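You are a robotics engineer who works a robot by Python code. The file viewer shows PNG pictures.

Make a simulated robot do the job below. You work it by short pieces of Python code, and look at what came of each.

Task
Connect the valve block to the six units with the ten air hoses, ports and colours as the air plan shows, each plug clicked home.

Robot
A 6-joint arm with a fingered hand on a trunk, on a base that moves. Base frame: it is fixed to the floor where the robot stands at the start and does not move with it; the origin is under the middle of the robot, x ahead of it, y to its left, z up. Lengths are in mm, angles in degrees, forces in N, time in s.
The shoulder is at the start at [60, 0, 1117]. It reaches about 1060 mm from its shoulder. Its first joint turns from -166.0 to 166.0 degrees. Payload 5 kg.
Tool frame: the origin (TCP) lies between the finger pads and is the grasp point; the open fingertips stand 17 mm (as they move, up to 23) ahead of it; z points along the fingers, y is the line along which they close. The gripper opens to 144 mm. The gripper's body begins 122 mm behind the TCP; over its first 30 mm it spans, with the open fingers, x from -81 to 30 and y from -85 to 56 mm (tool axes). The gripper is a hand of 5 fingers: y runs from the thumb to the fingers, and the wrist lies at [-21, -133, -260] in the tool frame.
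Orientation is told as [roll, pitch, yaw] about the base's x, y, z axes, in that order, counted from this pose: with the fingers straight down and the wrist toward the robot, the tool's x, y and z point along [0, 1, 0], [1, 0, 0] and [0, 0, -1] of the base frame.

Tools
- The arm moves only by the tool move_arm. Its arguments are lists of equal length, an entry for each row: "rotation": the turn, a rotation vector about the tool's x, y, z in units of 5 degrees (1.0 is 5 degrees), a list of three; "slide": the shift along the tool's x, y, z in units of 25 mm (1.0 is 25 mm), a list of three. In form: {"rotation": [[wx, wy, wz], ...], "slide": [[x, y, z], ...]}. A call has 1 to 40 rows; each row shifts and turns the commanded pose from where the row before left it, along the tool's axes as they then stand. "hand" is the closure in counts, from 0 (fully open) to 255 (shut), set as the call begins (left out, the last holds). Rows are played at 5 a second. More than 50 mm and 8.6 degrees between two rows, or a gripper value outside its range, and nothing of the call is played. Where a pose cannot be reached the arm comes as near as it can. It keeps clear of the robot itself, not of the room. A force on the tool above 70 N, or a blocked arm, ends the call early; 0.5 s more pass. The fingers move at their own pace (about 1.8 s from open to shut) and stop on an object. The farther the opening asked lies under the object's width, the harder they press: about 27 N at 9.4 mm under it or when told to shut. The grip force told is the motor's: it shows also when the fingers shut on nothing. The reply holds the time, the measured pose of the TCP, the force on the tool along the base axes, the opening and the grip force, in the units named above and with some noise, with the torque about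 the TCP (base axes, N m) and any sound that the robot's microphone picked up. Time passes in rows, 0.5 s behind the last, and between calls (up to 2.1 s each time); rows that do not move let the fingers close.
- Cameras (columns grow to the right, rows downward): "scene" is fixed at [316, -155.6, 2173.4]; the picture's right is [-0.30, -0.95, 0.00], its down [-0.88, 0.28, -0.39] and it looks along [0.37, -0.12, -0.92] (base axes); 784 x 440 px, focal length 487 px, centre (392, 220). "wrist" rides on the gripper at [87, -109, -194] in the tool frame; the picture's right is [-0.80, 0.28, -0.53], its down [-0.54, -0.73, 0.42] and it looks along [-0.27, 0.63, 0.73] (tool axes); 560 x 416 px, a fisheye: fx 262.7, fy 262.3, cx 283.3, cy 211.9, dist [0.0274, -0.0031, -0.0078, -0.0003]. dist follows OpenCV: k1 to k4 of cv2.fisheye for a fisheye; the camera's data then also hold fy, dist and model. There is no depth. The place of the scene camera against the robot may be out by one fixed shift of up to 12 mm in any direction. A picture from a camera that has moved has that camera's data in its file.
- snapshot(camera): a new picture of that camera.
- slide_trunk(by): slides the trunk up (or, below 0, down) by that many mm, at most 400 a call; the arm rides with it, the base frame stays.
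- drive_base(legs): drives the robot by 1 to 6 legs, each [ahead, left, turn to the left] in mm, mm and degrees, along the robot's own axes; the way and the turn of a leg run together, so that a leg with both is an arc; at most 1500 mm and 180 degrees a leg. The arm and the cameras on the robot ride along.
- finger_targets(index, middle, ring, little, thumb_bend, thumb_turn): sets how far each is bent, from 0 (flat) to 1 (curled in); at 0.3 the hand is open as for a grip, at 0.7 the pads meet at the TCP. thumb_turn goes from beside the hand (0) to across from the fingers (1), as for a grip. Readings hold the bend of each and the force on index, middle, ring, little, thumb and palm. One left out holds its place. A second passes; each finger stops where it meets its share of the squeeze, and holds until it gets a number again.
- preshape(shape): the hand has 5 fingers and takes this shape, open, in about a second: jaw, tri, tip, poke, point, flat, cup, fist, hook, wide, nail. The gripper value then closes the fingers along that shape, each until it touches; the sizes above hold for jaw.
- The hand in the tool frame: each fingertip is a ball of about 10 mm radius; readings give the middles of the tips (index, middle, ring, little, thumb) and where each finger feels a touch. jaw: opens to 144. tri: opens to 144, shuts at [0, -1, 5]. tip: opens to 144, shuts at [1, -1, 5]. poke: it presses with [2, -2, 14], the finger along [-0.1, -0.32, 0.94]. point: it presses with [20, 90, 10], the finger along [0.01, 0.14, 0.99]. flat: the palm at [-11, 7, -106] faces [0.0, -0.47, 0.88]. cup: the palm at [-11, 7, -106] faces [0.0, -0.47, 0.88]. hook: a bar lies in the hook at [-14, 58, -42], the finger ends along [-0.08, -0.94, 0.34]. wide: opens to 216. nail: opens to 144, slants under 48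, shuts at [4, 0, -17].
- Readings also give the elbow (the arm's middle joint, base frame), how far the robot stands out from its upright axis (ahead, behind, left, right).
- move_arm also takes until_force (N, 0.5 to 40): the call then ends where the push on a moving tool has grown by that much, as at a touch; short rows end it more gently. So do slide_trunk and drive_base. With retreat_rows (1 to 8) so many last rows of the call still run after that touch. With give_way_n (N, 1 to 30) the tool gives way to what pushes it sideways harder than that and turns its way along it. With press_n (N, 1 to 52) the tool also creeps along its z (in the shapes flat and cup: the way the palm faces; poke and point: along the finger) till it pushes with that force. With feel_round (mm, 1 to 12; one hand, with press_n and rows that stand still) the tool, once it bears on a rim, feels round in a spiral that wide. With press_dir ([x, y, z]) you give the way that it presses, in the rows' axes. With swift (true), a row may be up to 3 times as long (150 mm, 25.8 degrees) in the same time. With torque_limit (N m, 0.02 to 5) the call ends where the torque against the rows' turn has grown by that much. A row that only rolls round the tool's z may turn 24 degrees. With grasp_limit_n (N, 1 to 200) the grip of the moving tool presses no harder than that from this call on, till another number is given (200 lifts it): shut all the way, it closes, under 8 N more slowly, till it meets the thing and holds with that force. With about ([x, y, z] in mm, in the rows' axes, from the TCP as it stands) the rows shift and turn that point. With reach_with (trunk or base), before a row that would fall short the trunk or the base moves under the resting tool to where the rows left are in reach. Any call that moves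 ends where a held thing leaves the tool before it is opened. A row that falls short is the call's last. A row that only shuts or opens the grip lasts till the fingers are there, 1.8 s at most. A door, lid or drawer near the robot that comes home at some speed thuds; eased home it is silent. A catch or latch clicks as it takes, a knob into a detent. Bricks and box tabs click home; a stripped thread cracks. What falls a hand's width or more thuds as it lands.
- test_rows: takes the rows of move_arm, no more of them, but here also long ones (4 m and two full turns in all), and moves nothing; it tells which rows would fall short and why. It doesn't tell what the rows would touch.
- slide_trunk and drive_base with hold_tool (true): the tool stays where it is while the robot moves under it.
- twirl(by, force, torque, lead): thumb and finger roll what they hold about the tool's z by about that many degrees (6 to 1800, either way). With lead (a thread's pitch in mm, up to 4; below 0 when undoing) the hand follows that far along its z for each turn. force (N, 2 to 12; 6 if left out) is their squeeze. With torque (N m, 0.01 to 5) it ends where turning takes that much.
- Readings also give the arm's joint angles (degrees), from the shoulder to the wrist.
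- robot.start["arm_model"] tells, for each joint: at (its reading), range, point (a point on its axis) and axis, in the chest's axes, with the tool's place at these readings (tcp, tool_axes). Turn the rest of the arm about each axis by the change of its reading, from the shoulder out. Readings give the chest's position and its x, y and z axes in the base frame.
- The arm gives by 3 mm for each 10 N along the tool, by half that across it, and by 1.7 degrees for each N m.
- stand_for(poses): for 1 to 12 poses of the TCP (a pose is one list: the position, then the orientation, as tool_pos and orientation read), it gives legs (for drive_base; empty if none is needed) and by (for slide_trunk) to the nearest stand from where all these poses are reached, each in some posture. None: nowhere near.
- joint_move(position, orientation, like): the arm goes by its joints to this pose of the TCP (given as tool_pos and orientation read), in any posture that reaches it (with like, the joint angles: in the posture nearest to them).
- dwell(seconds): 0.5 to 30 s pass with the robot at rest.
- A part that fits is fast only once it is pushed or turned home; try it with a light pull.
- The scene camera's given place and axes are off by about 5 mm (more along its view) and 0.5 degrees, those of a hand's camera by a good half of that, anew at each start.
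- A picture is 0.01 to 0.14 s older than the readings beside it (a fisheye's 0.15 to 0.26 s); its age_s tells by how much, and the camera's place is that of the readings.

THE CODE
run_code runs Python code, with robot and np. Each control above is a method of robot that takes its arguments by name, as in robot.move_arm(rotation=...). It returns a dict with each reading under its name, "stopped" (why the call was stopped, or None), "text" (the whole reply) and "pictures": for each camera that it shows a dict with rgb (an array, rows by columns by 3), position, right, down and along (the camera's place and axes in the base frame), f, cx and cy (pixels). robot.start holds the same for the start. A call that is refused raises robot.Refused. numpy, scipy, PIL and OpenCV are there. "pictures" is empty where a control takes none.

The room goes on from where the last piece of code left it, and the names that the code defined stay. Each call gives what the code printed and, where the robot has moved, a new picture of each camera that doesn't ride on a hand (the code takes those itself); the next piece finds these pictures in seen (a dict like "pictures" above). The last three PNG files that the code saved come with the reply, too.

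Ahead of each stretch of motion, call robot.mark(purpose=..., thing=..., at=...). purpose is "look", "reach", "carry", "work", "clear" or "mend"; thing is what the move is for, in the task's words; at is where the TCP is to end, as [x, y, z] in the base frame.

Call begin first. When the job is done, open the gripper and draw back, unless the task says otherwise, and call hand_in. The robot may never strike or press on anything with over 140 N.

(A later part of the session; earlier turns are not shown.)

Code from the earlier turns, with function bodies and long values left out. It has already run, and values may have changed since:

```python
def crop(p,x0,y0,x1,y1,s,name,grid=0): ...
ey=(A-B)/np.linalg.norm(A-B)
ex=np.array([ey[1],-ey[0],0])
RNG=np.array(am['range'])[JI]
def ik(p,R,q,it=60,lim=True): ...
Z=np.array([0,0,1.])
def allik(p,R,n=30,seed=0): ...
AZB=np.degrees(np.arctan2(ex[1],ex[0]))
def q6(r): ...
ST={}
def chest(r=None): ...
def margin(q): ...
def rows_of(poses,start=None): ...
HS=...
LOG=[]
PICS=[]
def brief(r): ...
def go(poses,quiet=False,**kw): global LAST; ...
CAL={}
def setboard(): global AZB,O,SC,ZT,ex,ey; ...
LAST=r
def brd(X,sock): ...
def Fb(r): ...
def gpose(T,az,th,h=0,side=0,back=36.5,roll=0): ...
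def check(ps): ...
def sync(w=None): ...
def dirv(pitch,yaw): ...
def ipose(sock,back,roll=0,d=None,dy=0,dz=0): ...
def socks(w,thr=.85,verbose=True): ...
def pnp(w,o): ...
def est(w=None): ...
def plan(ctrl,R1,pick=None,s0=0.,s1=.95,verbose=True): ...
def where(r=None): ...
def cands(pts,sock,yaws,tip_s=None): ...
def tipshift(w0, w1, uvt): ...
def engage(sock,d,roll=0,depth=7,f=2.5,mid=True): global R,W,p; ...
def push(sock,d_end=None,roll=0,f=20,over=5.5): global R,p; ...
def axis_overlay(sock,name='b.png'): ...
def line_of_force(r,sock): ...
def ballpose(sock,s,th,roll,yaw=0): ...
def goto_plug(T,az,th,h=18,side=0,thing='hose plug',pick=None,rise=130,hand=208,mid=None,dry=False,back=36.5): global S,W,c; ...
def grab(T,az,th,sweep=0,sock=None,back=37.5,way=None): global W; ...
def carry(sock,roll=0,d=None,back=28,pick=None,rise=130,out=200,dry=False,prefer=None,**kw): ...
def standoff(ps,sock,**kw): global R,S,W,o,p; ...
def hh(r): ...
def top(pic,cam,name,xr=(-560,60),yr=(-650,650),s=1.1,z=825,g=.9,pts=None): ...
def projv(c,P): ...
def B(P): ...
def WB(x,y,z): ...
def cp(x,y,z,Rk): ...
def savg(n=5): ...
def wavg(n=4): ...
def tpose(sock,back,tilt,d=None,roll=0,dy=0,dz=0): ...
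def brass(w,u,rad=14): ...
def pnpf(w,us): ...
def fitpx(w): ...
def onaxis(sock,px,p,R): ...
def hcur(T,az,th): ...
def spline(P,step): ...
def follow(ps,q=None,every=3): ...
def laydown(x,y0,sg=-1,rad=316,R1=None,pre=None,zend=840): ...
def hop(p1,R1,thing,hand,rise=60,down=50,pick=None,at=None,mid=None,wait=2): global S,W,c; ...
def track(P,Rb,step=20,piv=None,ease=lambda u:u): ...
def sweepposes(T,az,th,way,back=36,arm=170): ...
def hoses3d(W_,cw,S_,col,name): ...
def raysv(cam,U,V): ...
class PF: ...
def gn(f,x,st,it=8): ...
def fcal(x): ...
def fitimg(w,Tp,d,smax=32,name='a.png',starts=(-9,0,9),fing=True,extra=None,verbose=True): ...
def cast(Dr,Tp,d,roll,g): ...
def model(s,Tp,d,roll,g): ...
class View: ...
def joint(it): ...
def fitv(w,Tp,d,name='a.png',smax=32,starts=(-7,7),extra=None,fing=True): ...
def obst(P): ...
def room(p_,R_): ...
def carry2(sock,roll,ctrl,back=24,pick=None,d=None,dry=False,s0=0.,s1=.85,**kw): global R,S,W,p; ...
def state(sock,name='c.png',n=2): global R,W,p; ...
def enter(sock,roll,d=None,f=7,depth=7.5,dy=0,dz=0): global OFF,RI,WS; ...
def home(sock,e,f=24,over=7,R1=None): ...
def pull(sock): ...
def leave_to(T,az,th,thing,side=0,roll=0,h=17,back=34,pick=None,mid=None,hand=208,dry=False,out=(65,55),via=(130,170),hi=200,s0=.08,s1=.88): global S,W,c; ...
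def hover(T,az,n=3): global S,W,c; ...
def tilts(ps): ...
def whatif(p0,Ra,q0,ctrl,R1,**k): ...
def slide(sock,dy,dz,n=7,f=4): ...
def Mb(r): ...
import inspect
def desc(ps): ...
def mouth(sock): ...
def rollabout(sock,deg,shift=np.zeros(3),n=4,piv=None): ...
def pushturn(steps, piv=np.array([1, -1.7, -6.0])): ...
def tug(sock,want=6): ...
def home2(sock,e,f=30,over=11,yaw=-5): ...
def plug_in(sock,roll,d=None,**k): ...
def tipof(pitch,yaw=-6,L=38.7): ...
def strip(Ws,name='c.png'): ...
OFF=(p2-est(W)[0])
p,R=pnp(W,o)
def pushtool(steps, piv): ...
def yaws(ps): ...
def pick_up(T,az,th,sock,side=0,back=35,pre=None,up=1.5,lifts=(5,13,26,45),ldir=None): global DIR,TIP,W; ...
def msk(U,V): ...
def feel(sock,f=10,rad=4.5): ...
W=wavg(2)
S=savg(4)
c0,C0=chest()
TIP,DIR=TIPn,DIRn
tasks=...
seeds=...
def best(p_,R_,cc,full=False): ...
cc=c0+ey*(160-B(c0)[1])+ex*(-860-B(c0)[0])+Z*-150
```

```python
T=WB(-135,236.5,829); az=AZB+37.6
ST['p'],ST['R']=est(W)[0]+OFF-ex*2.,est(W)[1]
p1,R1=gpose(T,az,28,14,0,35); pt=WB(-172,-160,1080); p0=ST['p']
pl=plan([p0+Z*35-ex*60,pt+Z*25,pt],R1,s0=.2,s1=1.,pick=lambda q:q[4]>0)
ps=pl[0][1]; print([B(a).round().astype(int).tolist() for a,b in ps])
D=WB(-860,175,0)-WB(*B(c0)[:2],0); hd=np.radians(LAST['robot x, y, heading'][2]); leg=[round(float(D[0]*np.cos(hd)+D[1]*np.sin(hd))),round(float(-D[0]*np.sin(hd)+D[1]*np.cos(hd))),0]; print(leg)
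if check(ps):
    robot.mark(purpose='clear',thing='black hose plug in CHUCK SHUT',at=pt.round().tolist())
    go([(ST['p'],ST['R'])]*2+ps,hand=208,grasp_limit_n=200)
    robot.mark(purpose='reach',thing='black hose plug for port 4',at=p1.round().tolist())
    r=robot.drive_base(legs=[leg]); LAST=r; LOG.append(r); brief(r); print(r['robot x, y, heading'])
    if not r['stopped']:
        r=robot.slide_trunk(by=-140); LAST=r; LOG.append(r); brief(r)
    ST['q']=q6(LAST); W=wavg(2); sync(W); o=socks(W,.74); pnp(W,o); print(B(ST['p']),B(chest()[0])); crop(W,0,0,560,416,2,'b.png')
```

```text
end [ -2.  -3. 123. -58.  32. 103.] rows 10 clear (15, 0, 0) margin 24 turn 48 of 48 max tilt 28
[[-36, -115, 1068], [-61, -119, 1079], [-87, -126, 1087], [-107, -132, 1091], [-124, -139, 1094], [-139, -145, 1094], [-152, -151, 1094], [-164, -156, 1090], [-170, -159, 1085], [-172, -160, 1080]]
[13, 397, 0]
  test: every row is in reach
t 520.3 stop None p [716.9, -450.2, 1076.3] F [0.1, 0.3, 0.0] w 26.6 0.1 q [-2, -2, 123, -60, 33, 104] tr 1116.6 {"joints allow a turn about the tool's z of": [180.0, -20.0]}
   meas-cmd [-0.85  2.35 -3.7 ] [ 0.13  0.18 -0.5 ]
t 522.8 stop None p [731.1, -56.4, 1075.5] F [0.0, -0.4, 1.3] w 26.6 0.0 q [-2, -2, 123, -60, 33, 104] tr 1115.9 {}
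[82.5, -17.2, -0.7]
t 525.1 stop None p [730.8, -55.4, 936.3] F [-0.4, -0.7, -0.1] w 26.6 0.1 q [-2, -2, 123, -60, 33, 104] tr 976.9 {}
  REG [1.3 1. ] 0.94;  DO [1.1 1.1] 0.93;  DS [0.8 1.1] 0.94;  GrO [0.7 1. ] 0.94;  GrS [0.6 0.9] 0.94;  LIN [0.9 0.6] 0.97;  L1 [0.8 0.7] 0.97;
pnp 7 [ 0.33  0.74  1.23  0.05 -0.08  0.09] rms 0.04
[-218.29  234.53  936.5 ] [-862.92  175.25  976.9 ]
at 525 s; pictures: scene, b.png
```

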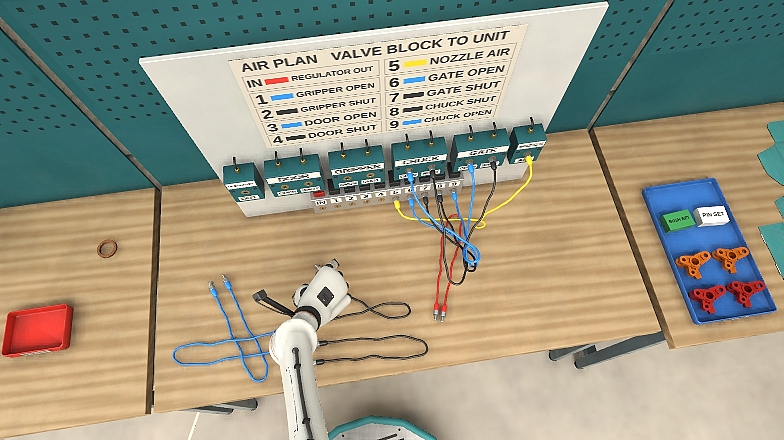

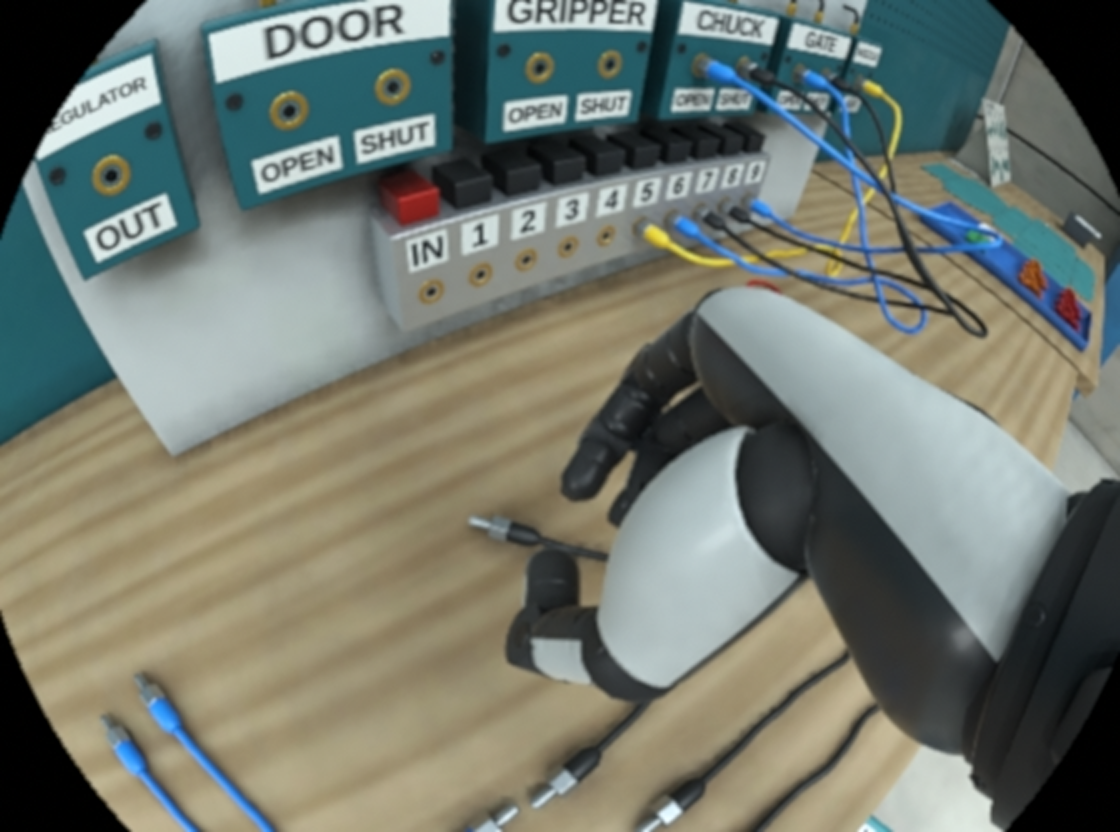

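```python
p0=ST['p']; p1,R1=gpose(T,az,28,13,0,35)
pl=plan([p1+Z*70,p1+Z*30,p1],R1,pick=lambda q:q[4]>0); ps=pl[0][1]
if check(ps):
    go(ps+[ps[-1]]); hover(T,az)
```

```text
end [  2.  15. 119. -84.  22. 134.] rows 6 clear (19, 198, 8) margin 25 turn 3 of 1 max tilt 28
  test: every row is in reach
t 527.0 stop None p [785.0, -82.7, 830.5] F [-1.2, 0.4, 0.7] w 26.6 0.0 q [2, 15, 119, -85, 22, 134] tr 976.9 {"joints allow a turn about the tool's z of": [190.0, 0.0]}
   meas-cmd [1.04 0.33 0.59] [-0.04 -0.14  0.1 ]
at 527 s; pictures: scene, a.png, b.png, c.png
```

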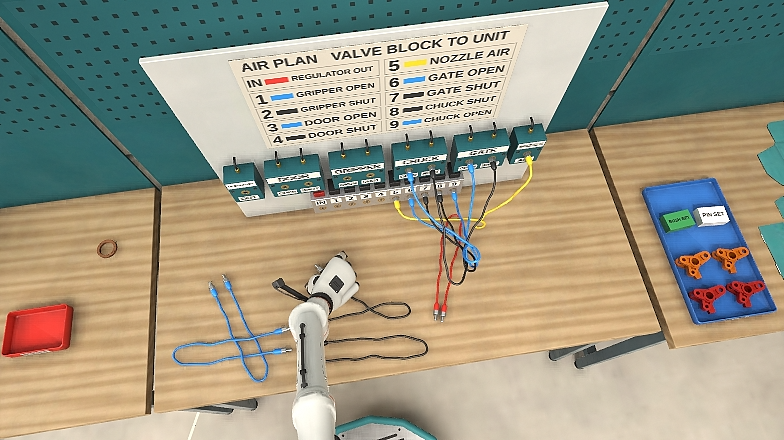

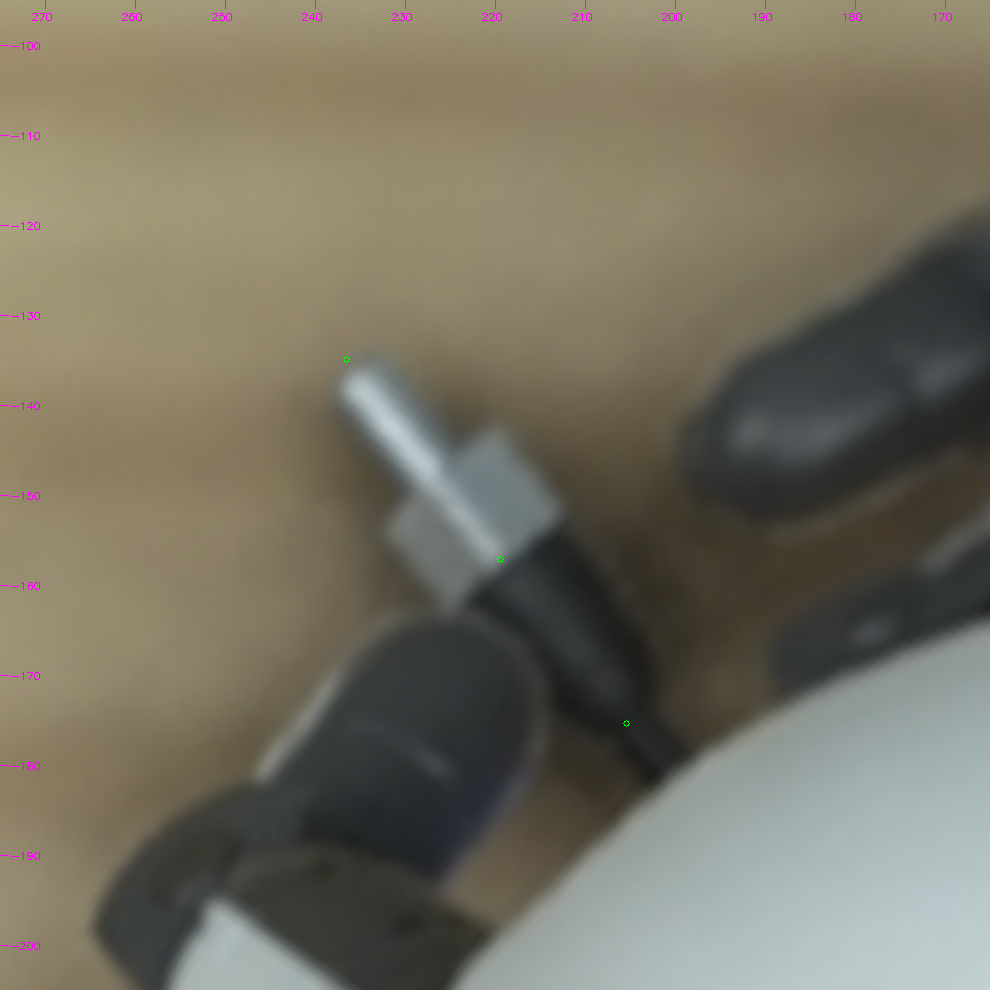

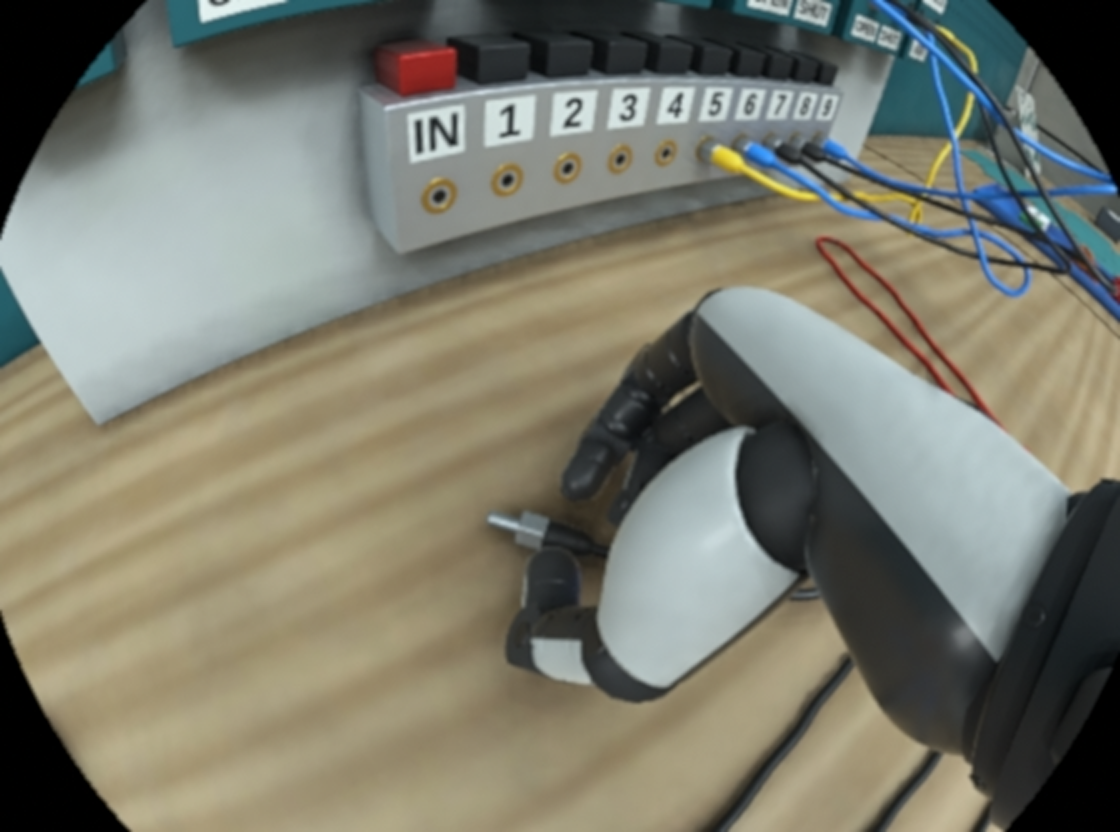

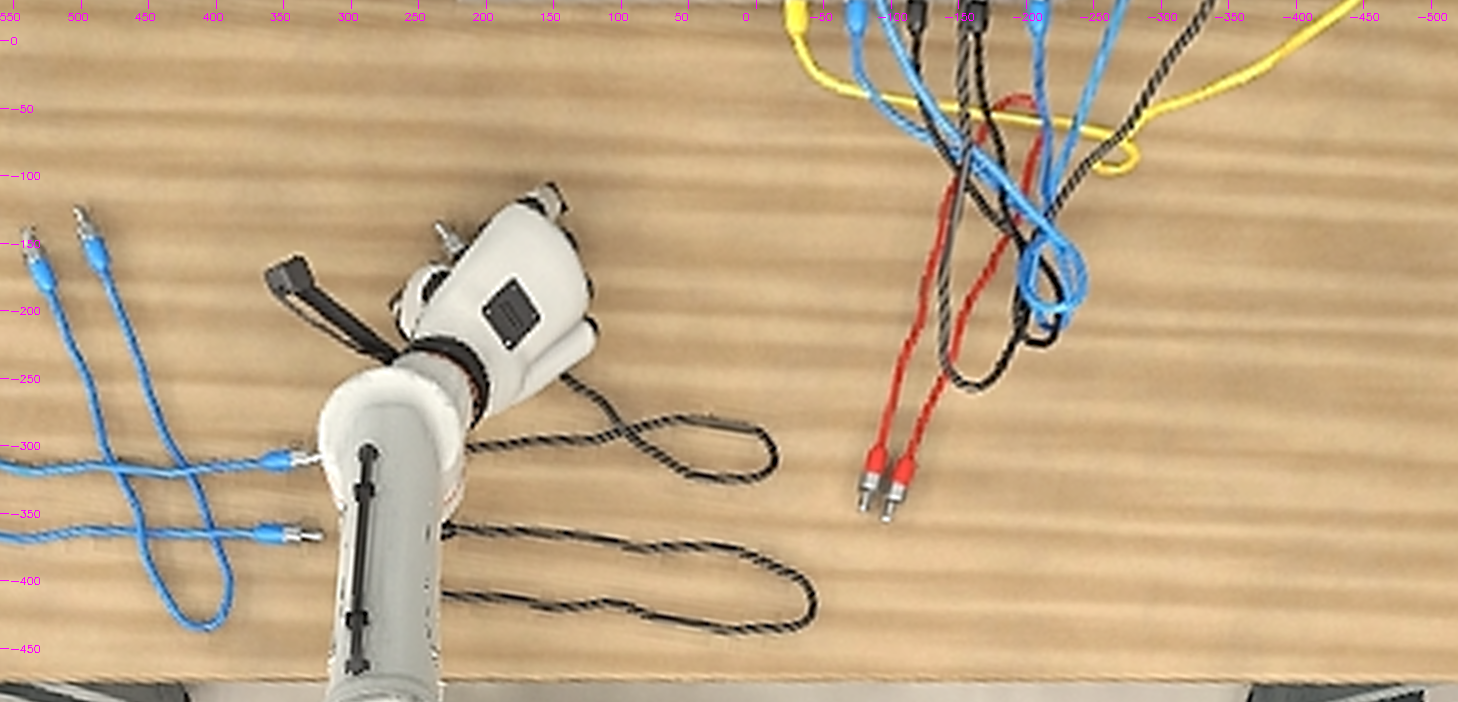

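```python
T=WB(-135.3,235.6,829); az=AZB+38.2
pre=[gpose(T,az,28,h,0,35) for h in (9,5)]
if pick_up(T,az,28,'L4',side=0,back=35,pre=pre):
    carry2('L4',-43,lambda p0,p1:[p0+Z*45,p1-ex*130+Z*25,p1-ex*50],pick=lambda q:q[4]>0,d=dirv(15,-1),dry=True)
```

```text
touch h -1.1 [-0.4, 0.9, -0.3] None True
shut 9.4 24.9 [[5.1, 13.3, -15.7], [3.4, -16.8, -18.6]] [[1.8, 6.0, -11.4], None, None, None, [2.4, -8.7, -12.1]]
t 531.4 stop None p [781.7, -85.1, 860.8] F [-0.7, 0.4, -0.1] w 7.3 12.4 q [2, 12, 118, -71, 23, 119] tr 976.9 {'touch': [[2.1, 4.4, -10.3], None, None, None, [5.9, -10.4, -11.5]], "joints allow a turn about the tool's z of": [180.0, -10.0]}
   meas-cmd [-1.74 -0.09 -1.44] [ 0.   -0.08  0.02]
[[4.4, 12.5, -16.0], [3.4, -16.8, -18.6]] [12.0, 0.0, 0.1, 0.1, 11.8, 0.1]
  rms 5.04 tip [40.  -4.9  0.6] pitch 16.3 yaw -3.0 pinch at 39.7
  rms 5.05 tip [39.9 -4.8  0.7] pitch 15.7 yaw -3.4 pinch at 39.6
  rms 5.46 tip [40.3 -4.  -0.9] pitch 16.4 yaw -2.2 pinch at 39.6
[39.96 -4.85  0.65] [ 0.96 -0.06  0.28]
  end [  -0.   49.   73. -115.   99.  102.] rows 12 clear (27, 198, 0) margin 29 turn 61 of 62 max tilt 45
  home [   0.   57.   58. -114.  100.   95.] True [[-164, 208, 873], [-167, 163, 898], [-163, 109, 911], [-151, 62, 917], [-124, 26, 916], [-75, 12, 911]]
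NOT MOVED
at 531 s; pictures: scene, b.png, c.png, a.png
```

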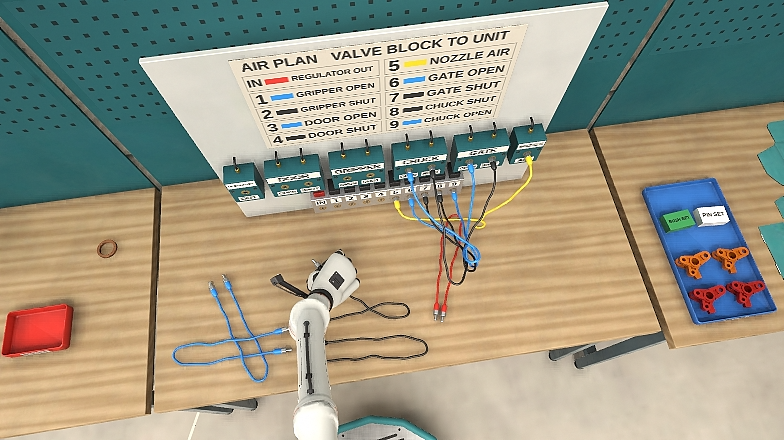

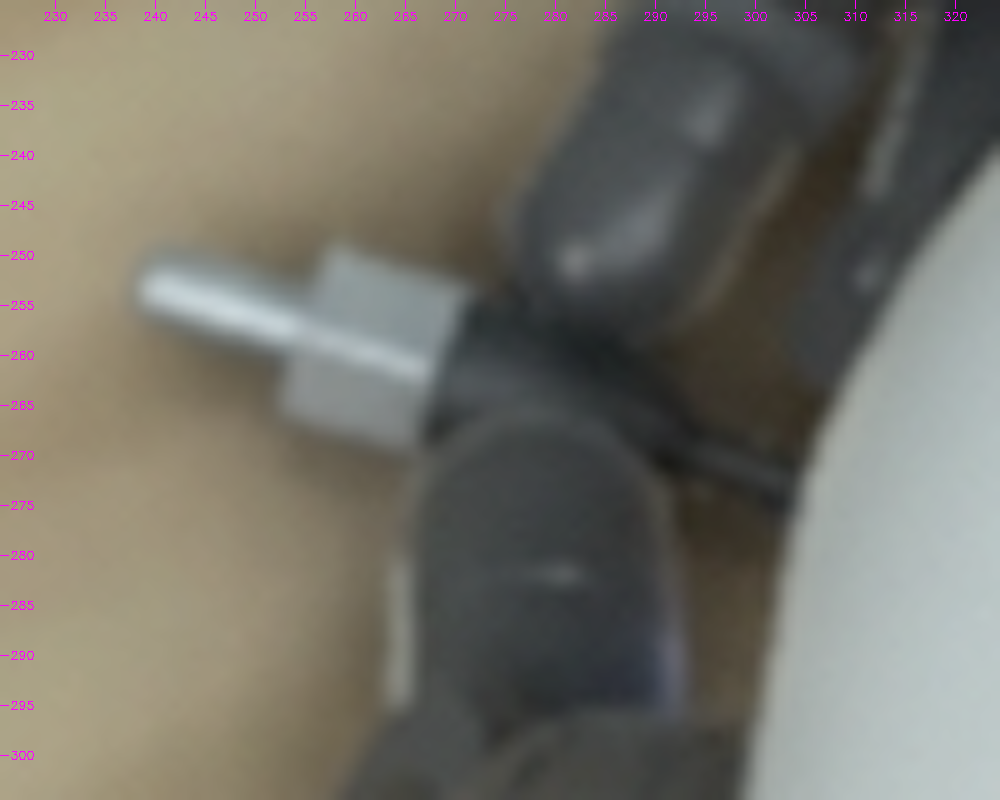

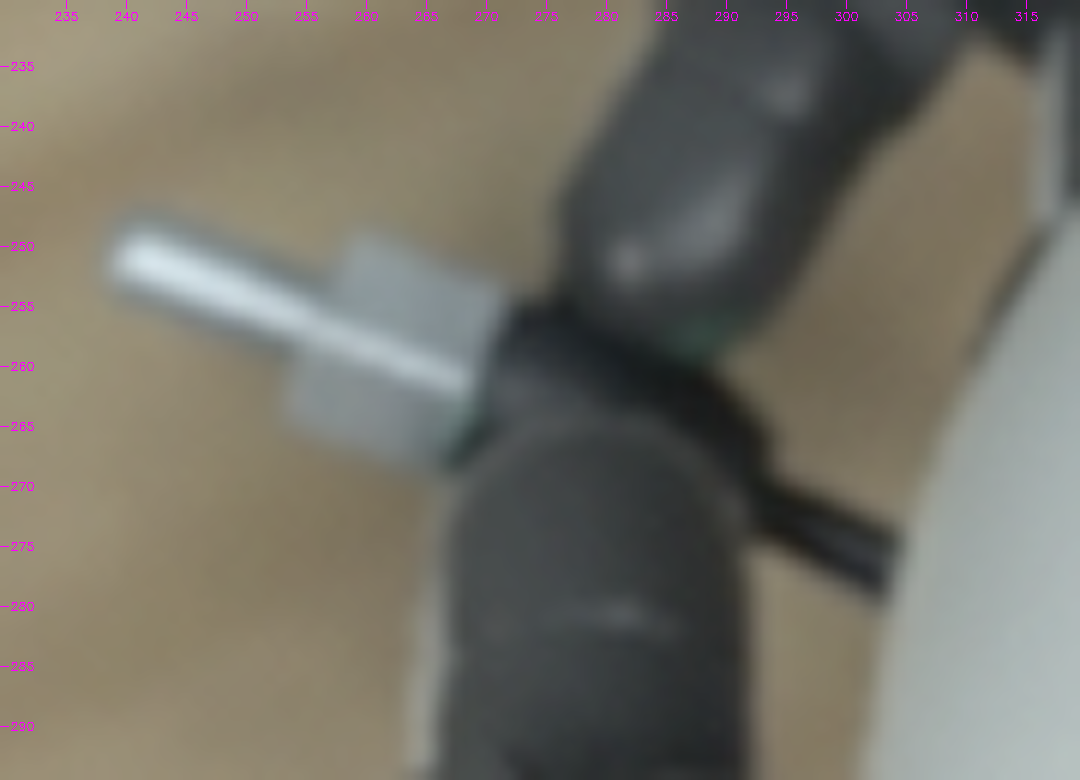

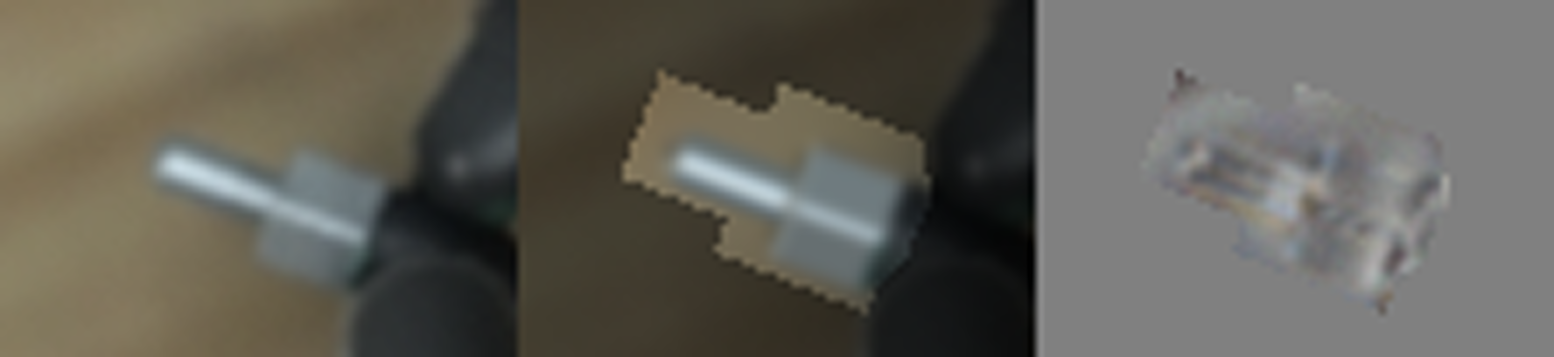

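```python
carry2('L4',-43,lambda p0,p1:[p0+Z*45,p1-ex*130+Z*25,p1-ex*50],pick=lambda q:q[4]>0,d=dirv(15,-1),hand=255)
o=socks(W,.74)
T2,D2=fitv(W,TIP,DIR,starts=(-7,-3,6)); print(T2,D2,brd(p+R@T2,'L4'))
```

```text
end [  -0.   49.   73. -115.   99.  102.] rows 12 clear (27, 198, 0) margin 29 turn 61 of 62 max tilt 45
  home [   0.   57.   58. -114.  100.   95.] True [[-164, 208, 873], [-167, 163, 898], [-163, 109, 911], [-151, 62, 917], [-124, 26, 916], [-75, 12, 911]]
  test: every row is in reach
t 534.6 stop None p [851.1, -300.1, 910.9] F [0.2, -0.1, 0.5] w 5.5 12.4 q [0, 48, 73, -115, 99, 103] tr 977.4 {'touch': [[3.1, 4.6, -10.1], None, None, None, [3.2, -8.9, -10.1]], "joints allow a turn about the tool's z of": [50.0, -100.0]}
   meas-cmd [-0.2  -0.7   0.64] [ 0.17 -0.15  0.18]
[[5.5, 12.0, -14.8], [2.8, -16.1, -17.6]] [13.3, 0.1, 0.0, 0.0, 12.8, 0.0]
pnp 7 [ 1.12  1.36  0.48 -0.06  0.07 -0.19] rms 0.17
  DO [-3.8  6.2] 0.21;  GrO [2.  2.8] 0.88;  GrS [1.4 1.3] 0.9;  LIN [6.2 0.4] 0.88;  L1 [4.2 0.4] 0.91;  L2 [2.7 0.5] 0.89;  L3 [1.7 0.6] 0.91;  L4 [1.  0.7] 0.89;
  rms 9.84 tip [ 44.8 -10.5 -13.3] pitch -0.9 yaw -7.8 pinch at 41.4
  rms 9.89 tip [ 45.  -11.2 -14.1] pitch -1.5 yaw -8.8 pinch at 41.7
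  rms 10.17 tip [42.8 -7.6 -7.2] pitch 5.4 yaw -5.6 pinch at 39.6
  rms 10.18 tip [43.  -8.  -8.1] pitch 5.2 yaw -5.7 pinch at 39.8
[ 44.79 -10.65 -13.38] [ 0.99 -0.14 -0.02] [-21.66  14.5    8.39]
at 535 s; pictures: scene, b.png, c.png, a.png
```

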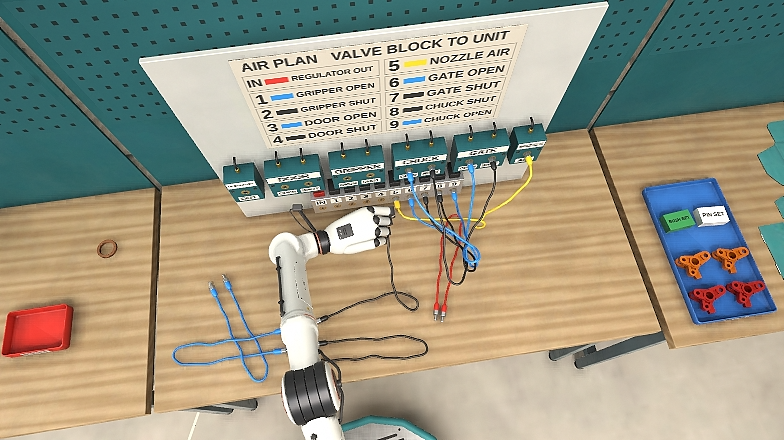

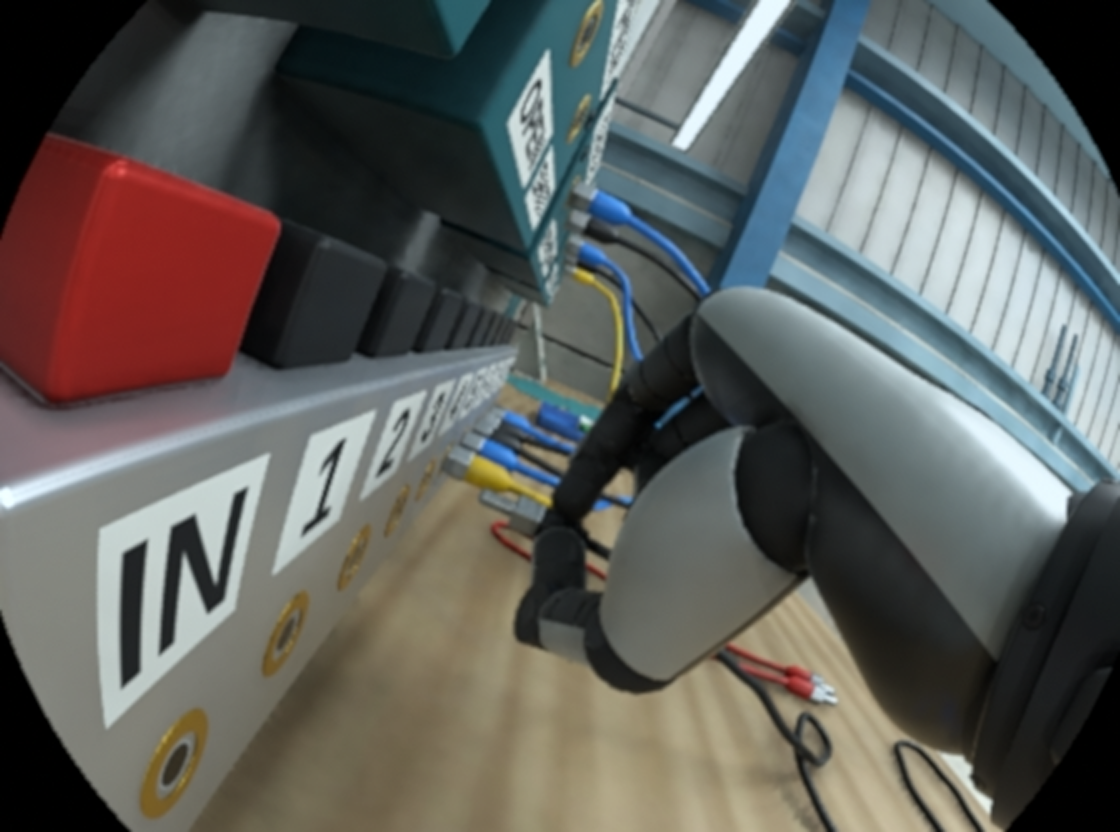

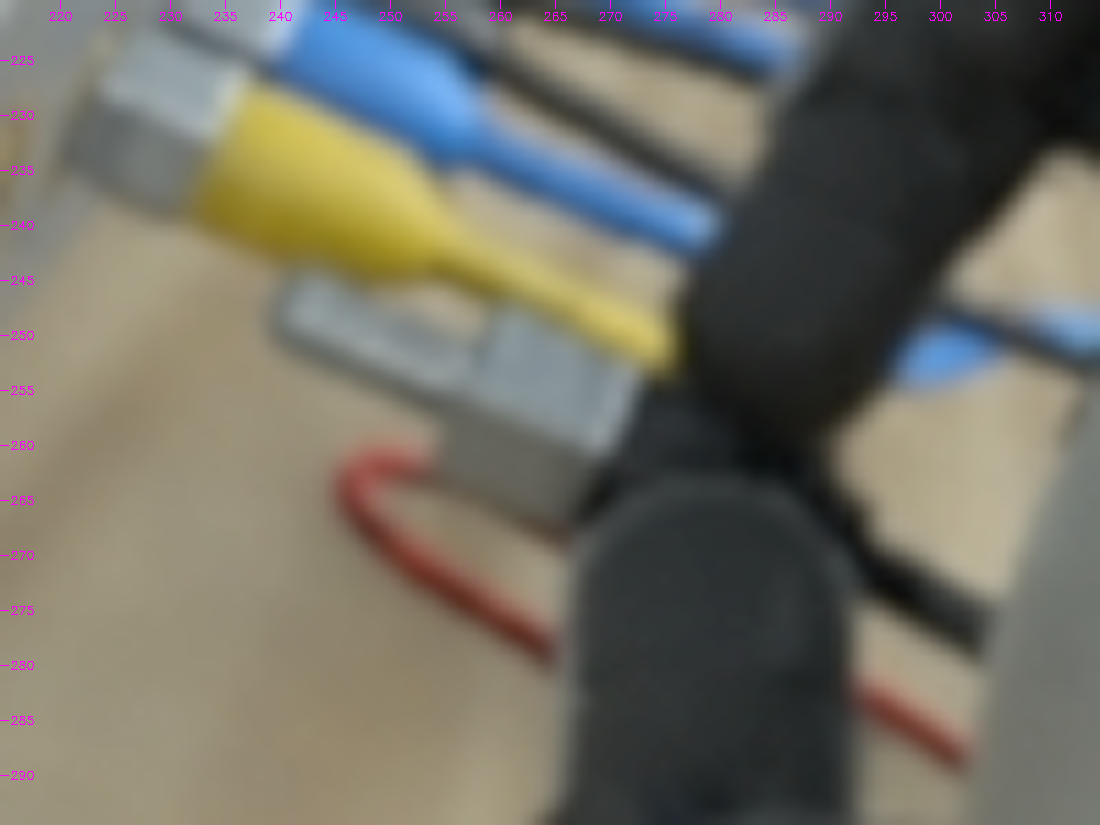

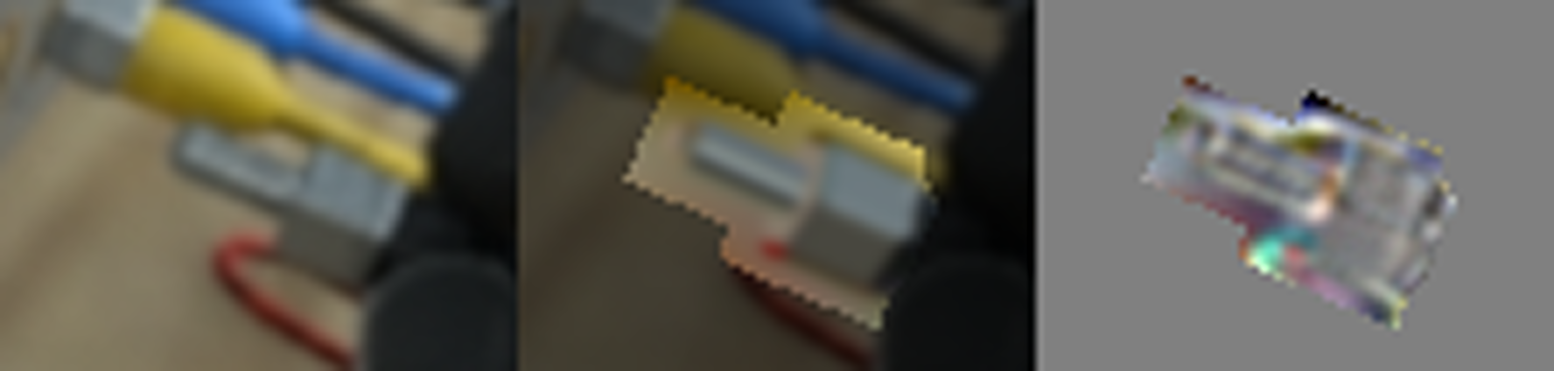

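```python
def msk(U,V): return ~((V<245.2+(U-242)*.33)&(U>242)&(U<259))&~((V<247.5+(U-262)*.45)&(U>=259))&~((V>258.5+np.maximum(0,U-254)*.6)&(U>242))&~((V<243.5))
T2,D2=fitv(W,np.array([39.8,-2.4,0]),dirv(13.5,.5),starts=(-6,6),extra=msk); print(T2,D2,brd(p+R@T2,'L4'))
S=savg(6)
def sview(sock,T_,D_,name='b.png'):
    P=CAL['P'][sock]; b=B(P); top(S,SC,name,(-100,15),(int(b[1])-60,int(b[1])+50),9,z=P[2],pts=[p+R@(T_-D_*s) for s in (0,16,28.4,50)]+[P,P-ey*42.2,P-ey*42.2-ex*35,P+ey*42.2])
sview('L4',T2,D2)
```

```text
rms 3.75 tip [40.1 -2.6 -0.5] pitch 14.9 yaw -0.6 pinch at 38.8
  rms 3.76 tip [39.9 -2.5 -0.2] pitch 15.7 yaw -0.3 pinch at 38.8
  rms 3.76 tip [39.7 -2.3  0.4] pitch 16.3 yaw 0.1 pinch at 38.7
[39.91 -2.49 -0.17] [ 0.96 -0.01  0.27] [-23.08  -1.01   3.68]
at 535 s; pictures: a.png, b.png
```

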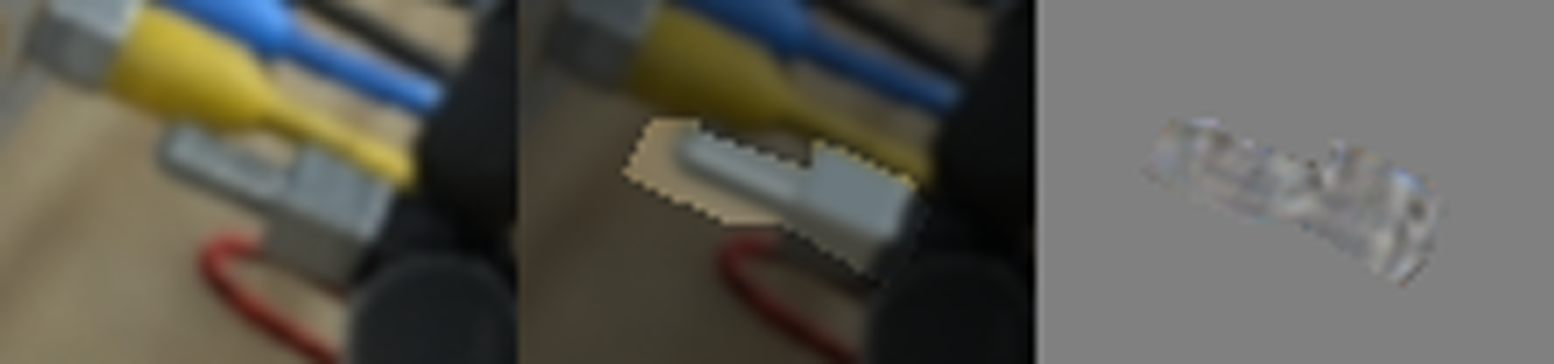

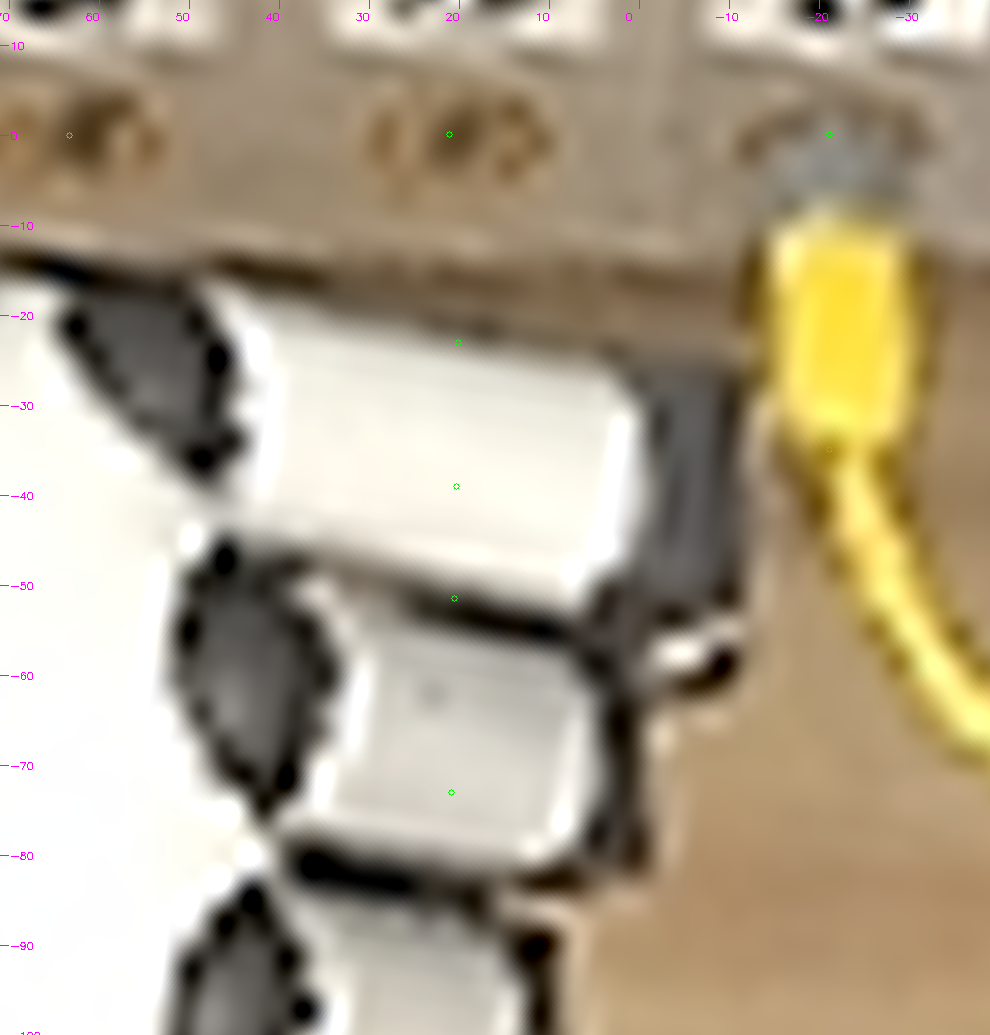

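```python
def plug_in(sock,roll,d=None,over=10.5,**k):
    e=enter(sock,roll,d,f=9,depth=8.5,**k); print(mouth(sock))
    if LAST['stopped'] and e[0]<4.5:
        e=feel(sock)
        if e[0]<7: print('ON THE RIM'); return False
    elif Fb(LAST)[0]<-7 and e[0]<5: print('ON THE RIM'); return False
    sn,e=home2(sock,e-np.array([1.,0,0]),over=over+(Fb(LAST)[0]/2.2 if e[0]>9 else 0))
    if not sn: print('NO SNAP'); return False
    F=pull(sock); return F>2.5
TIP=np.array([40,-2.6,-.4]); DIR=dirv(15,-.3)
print(room(*ipose('L4',-22,-43)))
print(plug_in('L4',-43)); crop(W,0,0,560,416,2,'b.png')
```

```text
[12. 51. 42. 32. 21. 63. 18. 80. 55. 28.  5. 10. 12.]
stopped in row 9: 
tip [ 3.42  1.44 -0.06] F [-2.5 -1.3 -0.1] grip 4.6 25.6 [[5.5, 12.0, -14.8], [2.0, -16.1, -18.3]] heard None shift [0.9 0.9]
[ 28. -23.  16.]
stopped in row 2: it sank and bears again, or is held from two sides; the commanded pose is now the measured one ['the tool went since the first touch: [4.7, -0.7, 0.4]']
tip [12.44  0.87  0.34] F [-4.7 -1.6  1.6] grip 3.9 27.0 [[5.5, 12.0, -14.8], [2.3, -15.8, -17.0]] heard None shift [0.9 0.5]
[-6. 23. 14.]
None
tip [20.09 -2.1   0.27] F [-17.7   1.7   1.8] grip 4.8 26.6 [[6.0, 11.9, -15.2], [0.2, -14.4, -17.9]] heard snap shift [-0.2  1.1]
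[-13.  16. -18.] [29.0, 0.0, 0.0, 0.0, 28.0, 0.0] [[1.6, 6.2, -9.4], None, None, None, [1.9, -8.2, -10.6]]
pull 10.3
True
at 543 s; pictures: scene, c.png, b.png
```

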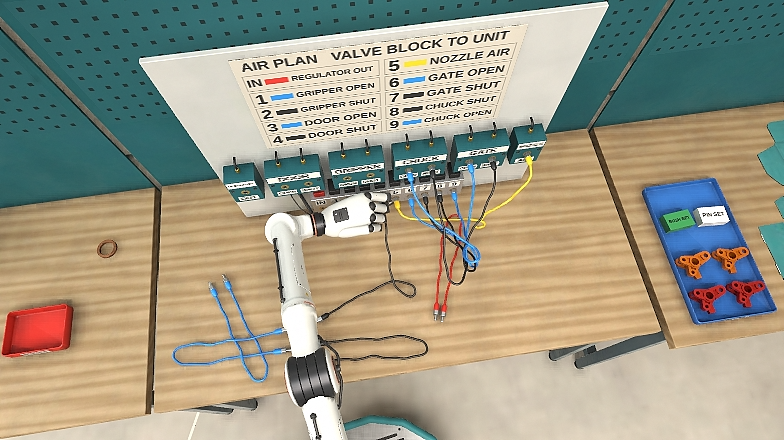

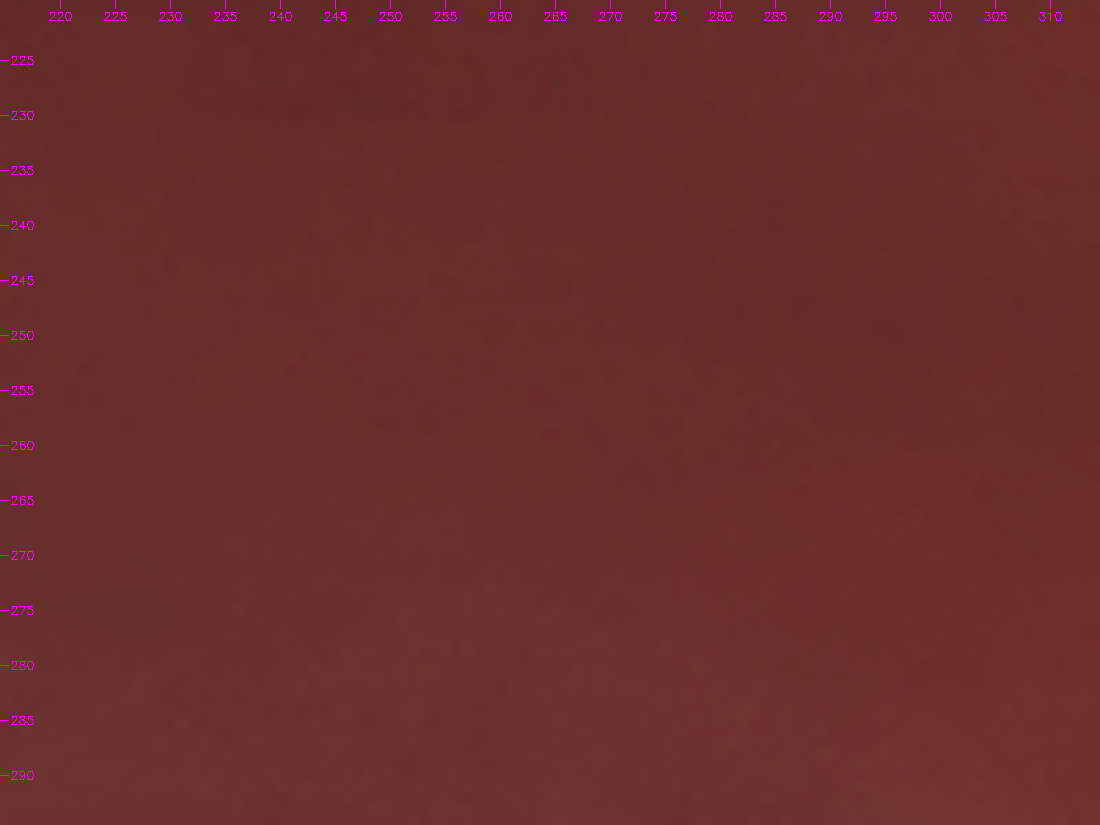

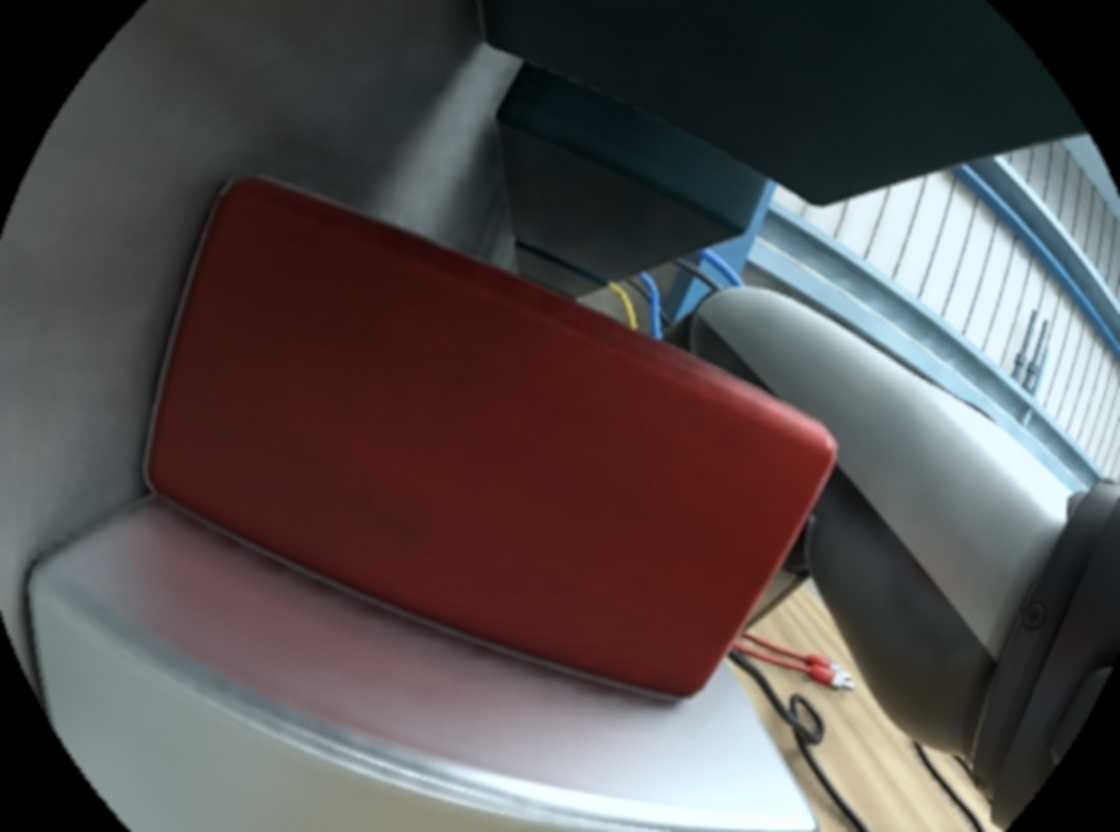

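```python
def home2(sock,e,f=30,over=11,yaw=-5,pitch=2.5):
    Lh=16-e[0]+over; n=int(np.ceil(Lh/2.8)); piv=TIP-DIR*38; s0=max(0,9-e[0]); st=[]
    for i in range(1,n+1):
        s=Lh*i/n; k=min(1,max(0,s-s0)/12); st.append((s,pitch*k,yaw*k))
    go(pushtool(st,piv),until_force=f,quiet=True); print(LAST['stopped'] and LAST['stopped'][:18])
    sn='snap' in str(LAST.get('heard','')); e=state(sock); print(mouth(sock),LAST['finger forces'],LAST.get('touch'))
    return sn,e
S0_=[w for w in PICS][-1]
ST['p'],ST['R']=est()[0]+OFF-ex*2.,est()[1]; print(B(ST['p']),B(ST['p']+ST['R']@HS[0,:3]))
T=WB(-308.5,317.5,829); az=AZB-87
for ro in (0,-5): print(best(*gpose(T,az,28,roll=ro),chest()[0],True))
def leave_low(T,az,th,thing,side=0,roll=0,h=14,back=35,hi=130,mid=None,dry=False,hand=208,s0=.15,s1=.88,via=(70,200)):
    p1,R1=gpose(T,az,th,h=h,side=side,back=back,roll=roll); p0=ST['p']; up=-ST['R'][:,2]; up=up-ex*(up@ex); up/=np.linalg.norm(up)
    pl=plan([p0+up*12-ex*70,p0+up*50-ex*130,p0+up*via[0]+Z*20-ex*via[1]]+(mid or [])+[p1+Z*hi,p1+Z*55,p1],R1,s0=s0,s1=s1,pick=lambda q:q[4]>0)
    for o_ in pl:
        print('  ',[B(a).round().astype(int).tolist() for a,b in o_[1][::2]]); print('   cam',[B(a+b@HS[0,:3]).round().astype(int).tolist() for a,b in o_[1][:5]],[int(room(*x).min()) for x in o_[1]])
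        if dry: continue
        if check(o_[1]):
            robot.mark(purpose='reach',thing=thing,at=gpose(T,az,th,back=back)[0].round().tolist())
            r=go([(ST['p'],ST['R'])]*2+o_[1]+[o_[1][-1]],hand=hand,grasp_limit_n=200); hover(T,az); return True
    if not dry: print('NOT MOVED')
leave_low(T,az,28,'blue hose plug for port 3',roll=-4,dry=True)
```

```text
[-23.88  13.7  907.71] [ 28.26 230.14 988.53]
[-19.0, 52.0, 62.0, -63.0, 144.0, 157.0]
[-18.0, 56.0, 56.0, -75.0, 160.0, 142.0]
  no [-19.  54.  57. -76. 160. 142.] ('end', 192, array([-18.65,  53.23,  56.84, -79.9 , 164.  , 137.7 ]))
at 543 s; pictures: none, as the robot has not moved
```

```python
leave_low(T,az,28,'blue hose plug for port 3',roll=0,dry=True,hi=110,s1=.95)
leave_low(T,az,28,'blue hose plug for port 3',roll=2,dry=True,hi=110,s1=.95)
```

```text
end [-19.  51.  62. -65. 147. 155.] rows 17 clear (4, 0, 10) margin 13 turn 92 of 87 max tilt 45
   [[-33, 15, 909], [-91, 29, 922], [-151, 66, 938], [-196, 115, 944], [-236, 177, 941], [-270, 247, 928], [-296, 310, 902], [-309, 347, 864], [-311, 352, 831]]
   cam [[19, 231, 990], [-3, 235, 994], [-37, 244, 1006], [-63, 251, 1033], [-84, 260, 1057]] [11, 13, 24, 46, 66, 86, 105, 123, 127, 120, 111, 100, 87, 71, 52, 33, 19]
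  end [-19.  49.  64. -62. 142. 159.] rows 17 clear (4, 0, 10) margin 13 turn 94 of 88 max tilt 45
   [[-33, 15, 909], [-92, 30, 923], [-152, 66, 938], [-196, 115, 944], [-235, 176, 942], [-270, 246, 928], [-296, 309, 903], [-309, 347, 864], [-310, 352, 831]]
   cam [[19, 231, 990], [-3, 235, 994], [-38, 244, 1007], [-64, 251, 1035], [-85, 259, 1059]] [11, 13, 24, 47, 68, 88, 108, 127, 126, 119, 110, 99, 86, 70, 51, 33, 18]
at 543 s; pictures: none, as the robot has not moved
```

```python
leave_low(T,az,28,'blue hose plug for port 3',roll=0,h=16,hi=110,s1=.95)
```

```text
end [-19.  50.  62. -66. 147. 154.] rows 17 clear (4, 0, 10) margin 13 turn 92 of 87 max tilt 45
   [[-33, 15, 909], [-91, 29, 922], [-151, 66, 939], [-196, 115, 945], [-236, 177, 942], [-270, 247, 929], [-296, 310, 904], [-309, 347, 866], [-311, 352, 833]]
   cam [[19, 231, 990], [-3, 235, 994], [-37, 244, 1006], [-63, 251, 1033], [-84, 260, 1057]] [11, 13, 24, 46, 66, 85, 104, 123, 128, 121, 112, 101, 88, 73, 54, 35, 21]
  test: every row is in reach
t 549.8 stop None p [654.5, 74.4, 831.4] F [0.4, -0.4, 0.3] w 26.5 0.1 q [-19, 50, 62, -65, 146, 155] tr 977.7 {"joints allow a turn about the tool's z of": [10.0, -330.0]}
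   meas-cmd [-2.48  0.37 -1.51] [-0.14 -0.39 -0.2 ]
at 550 s; pictures: scene, a.png, b.png, c.png
```

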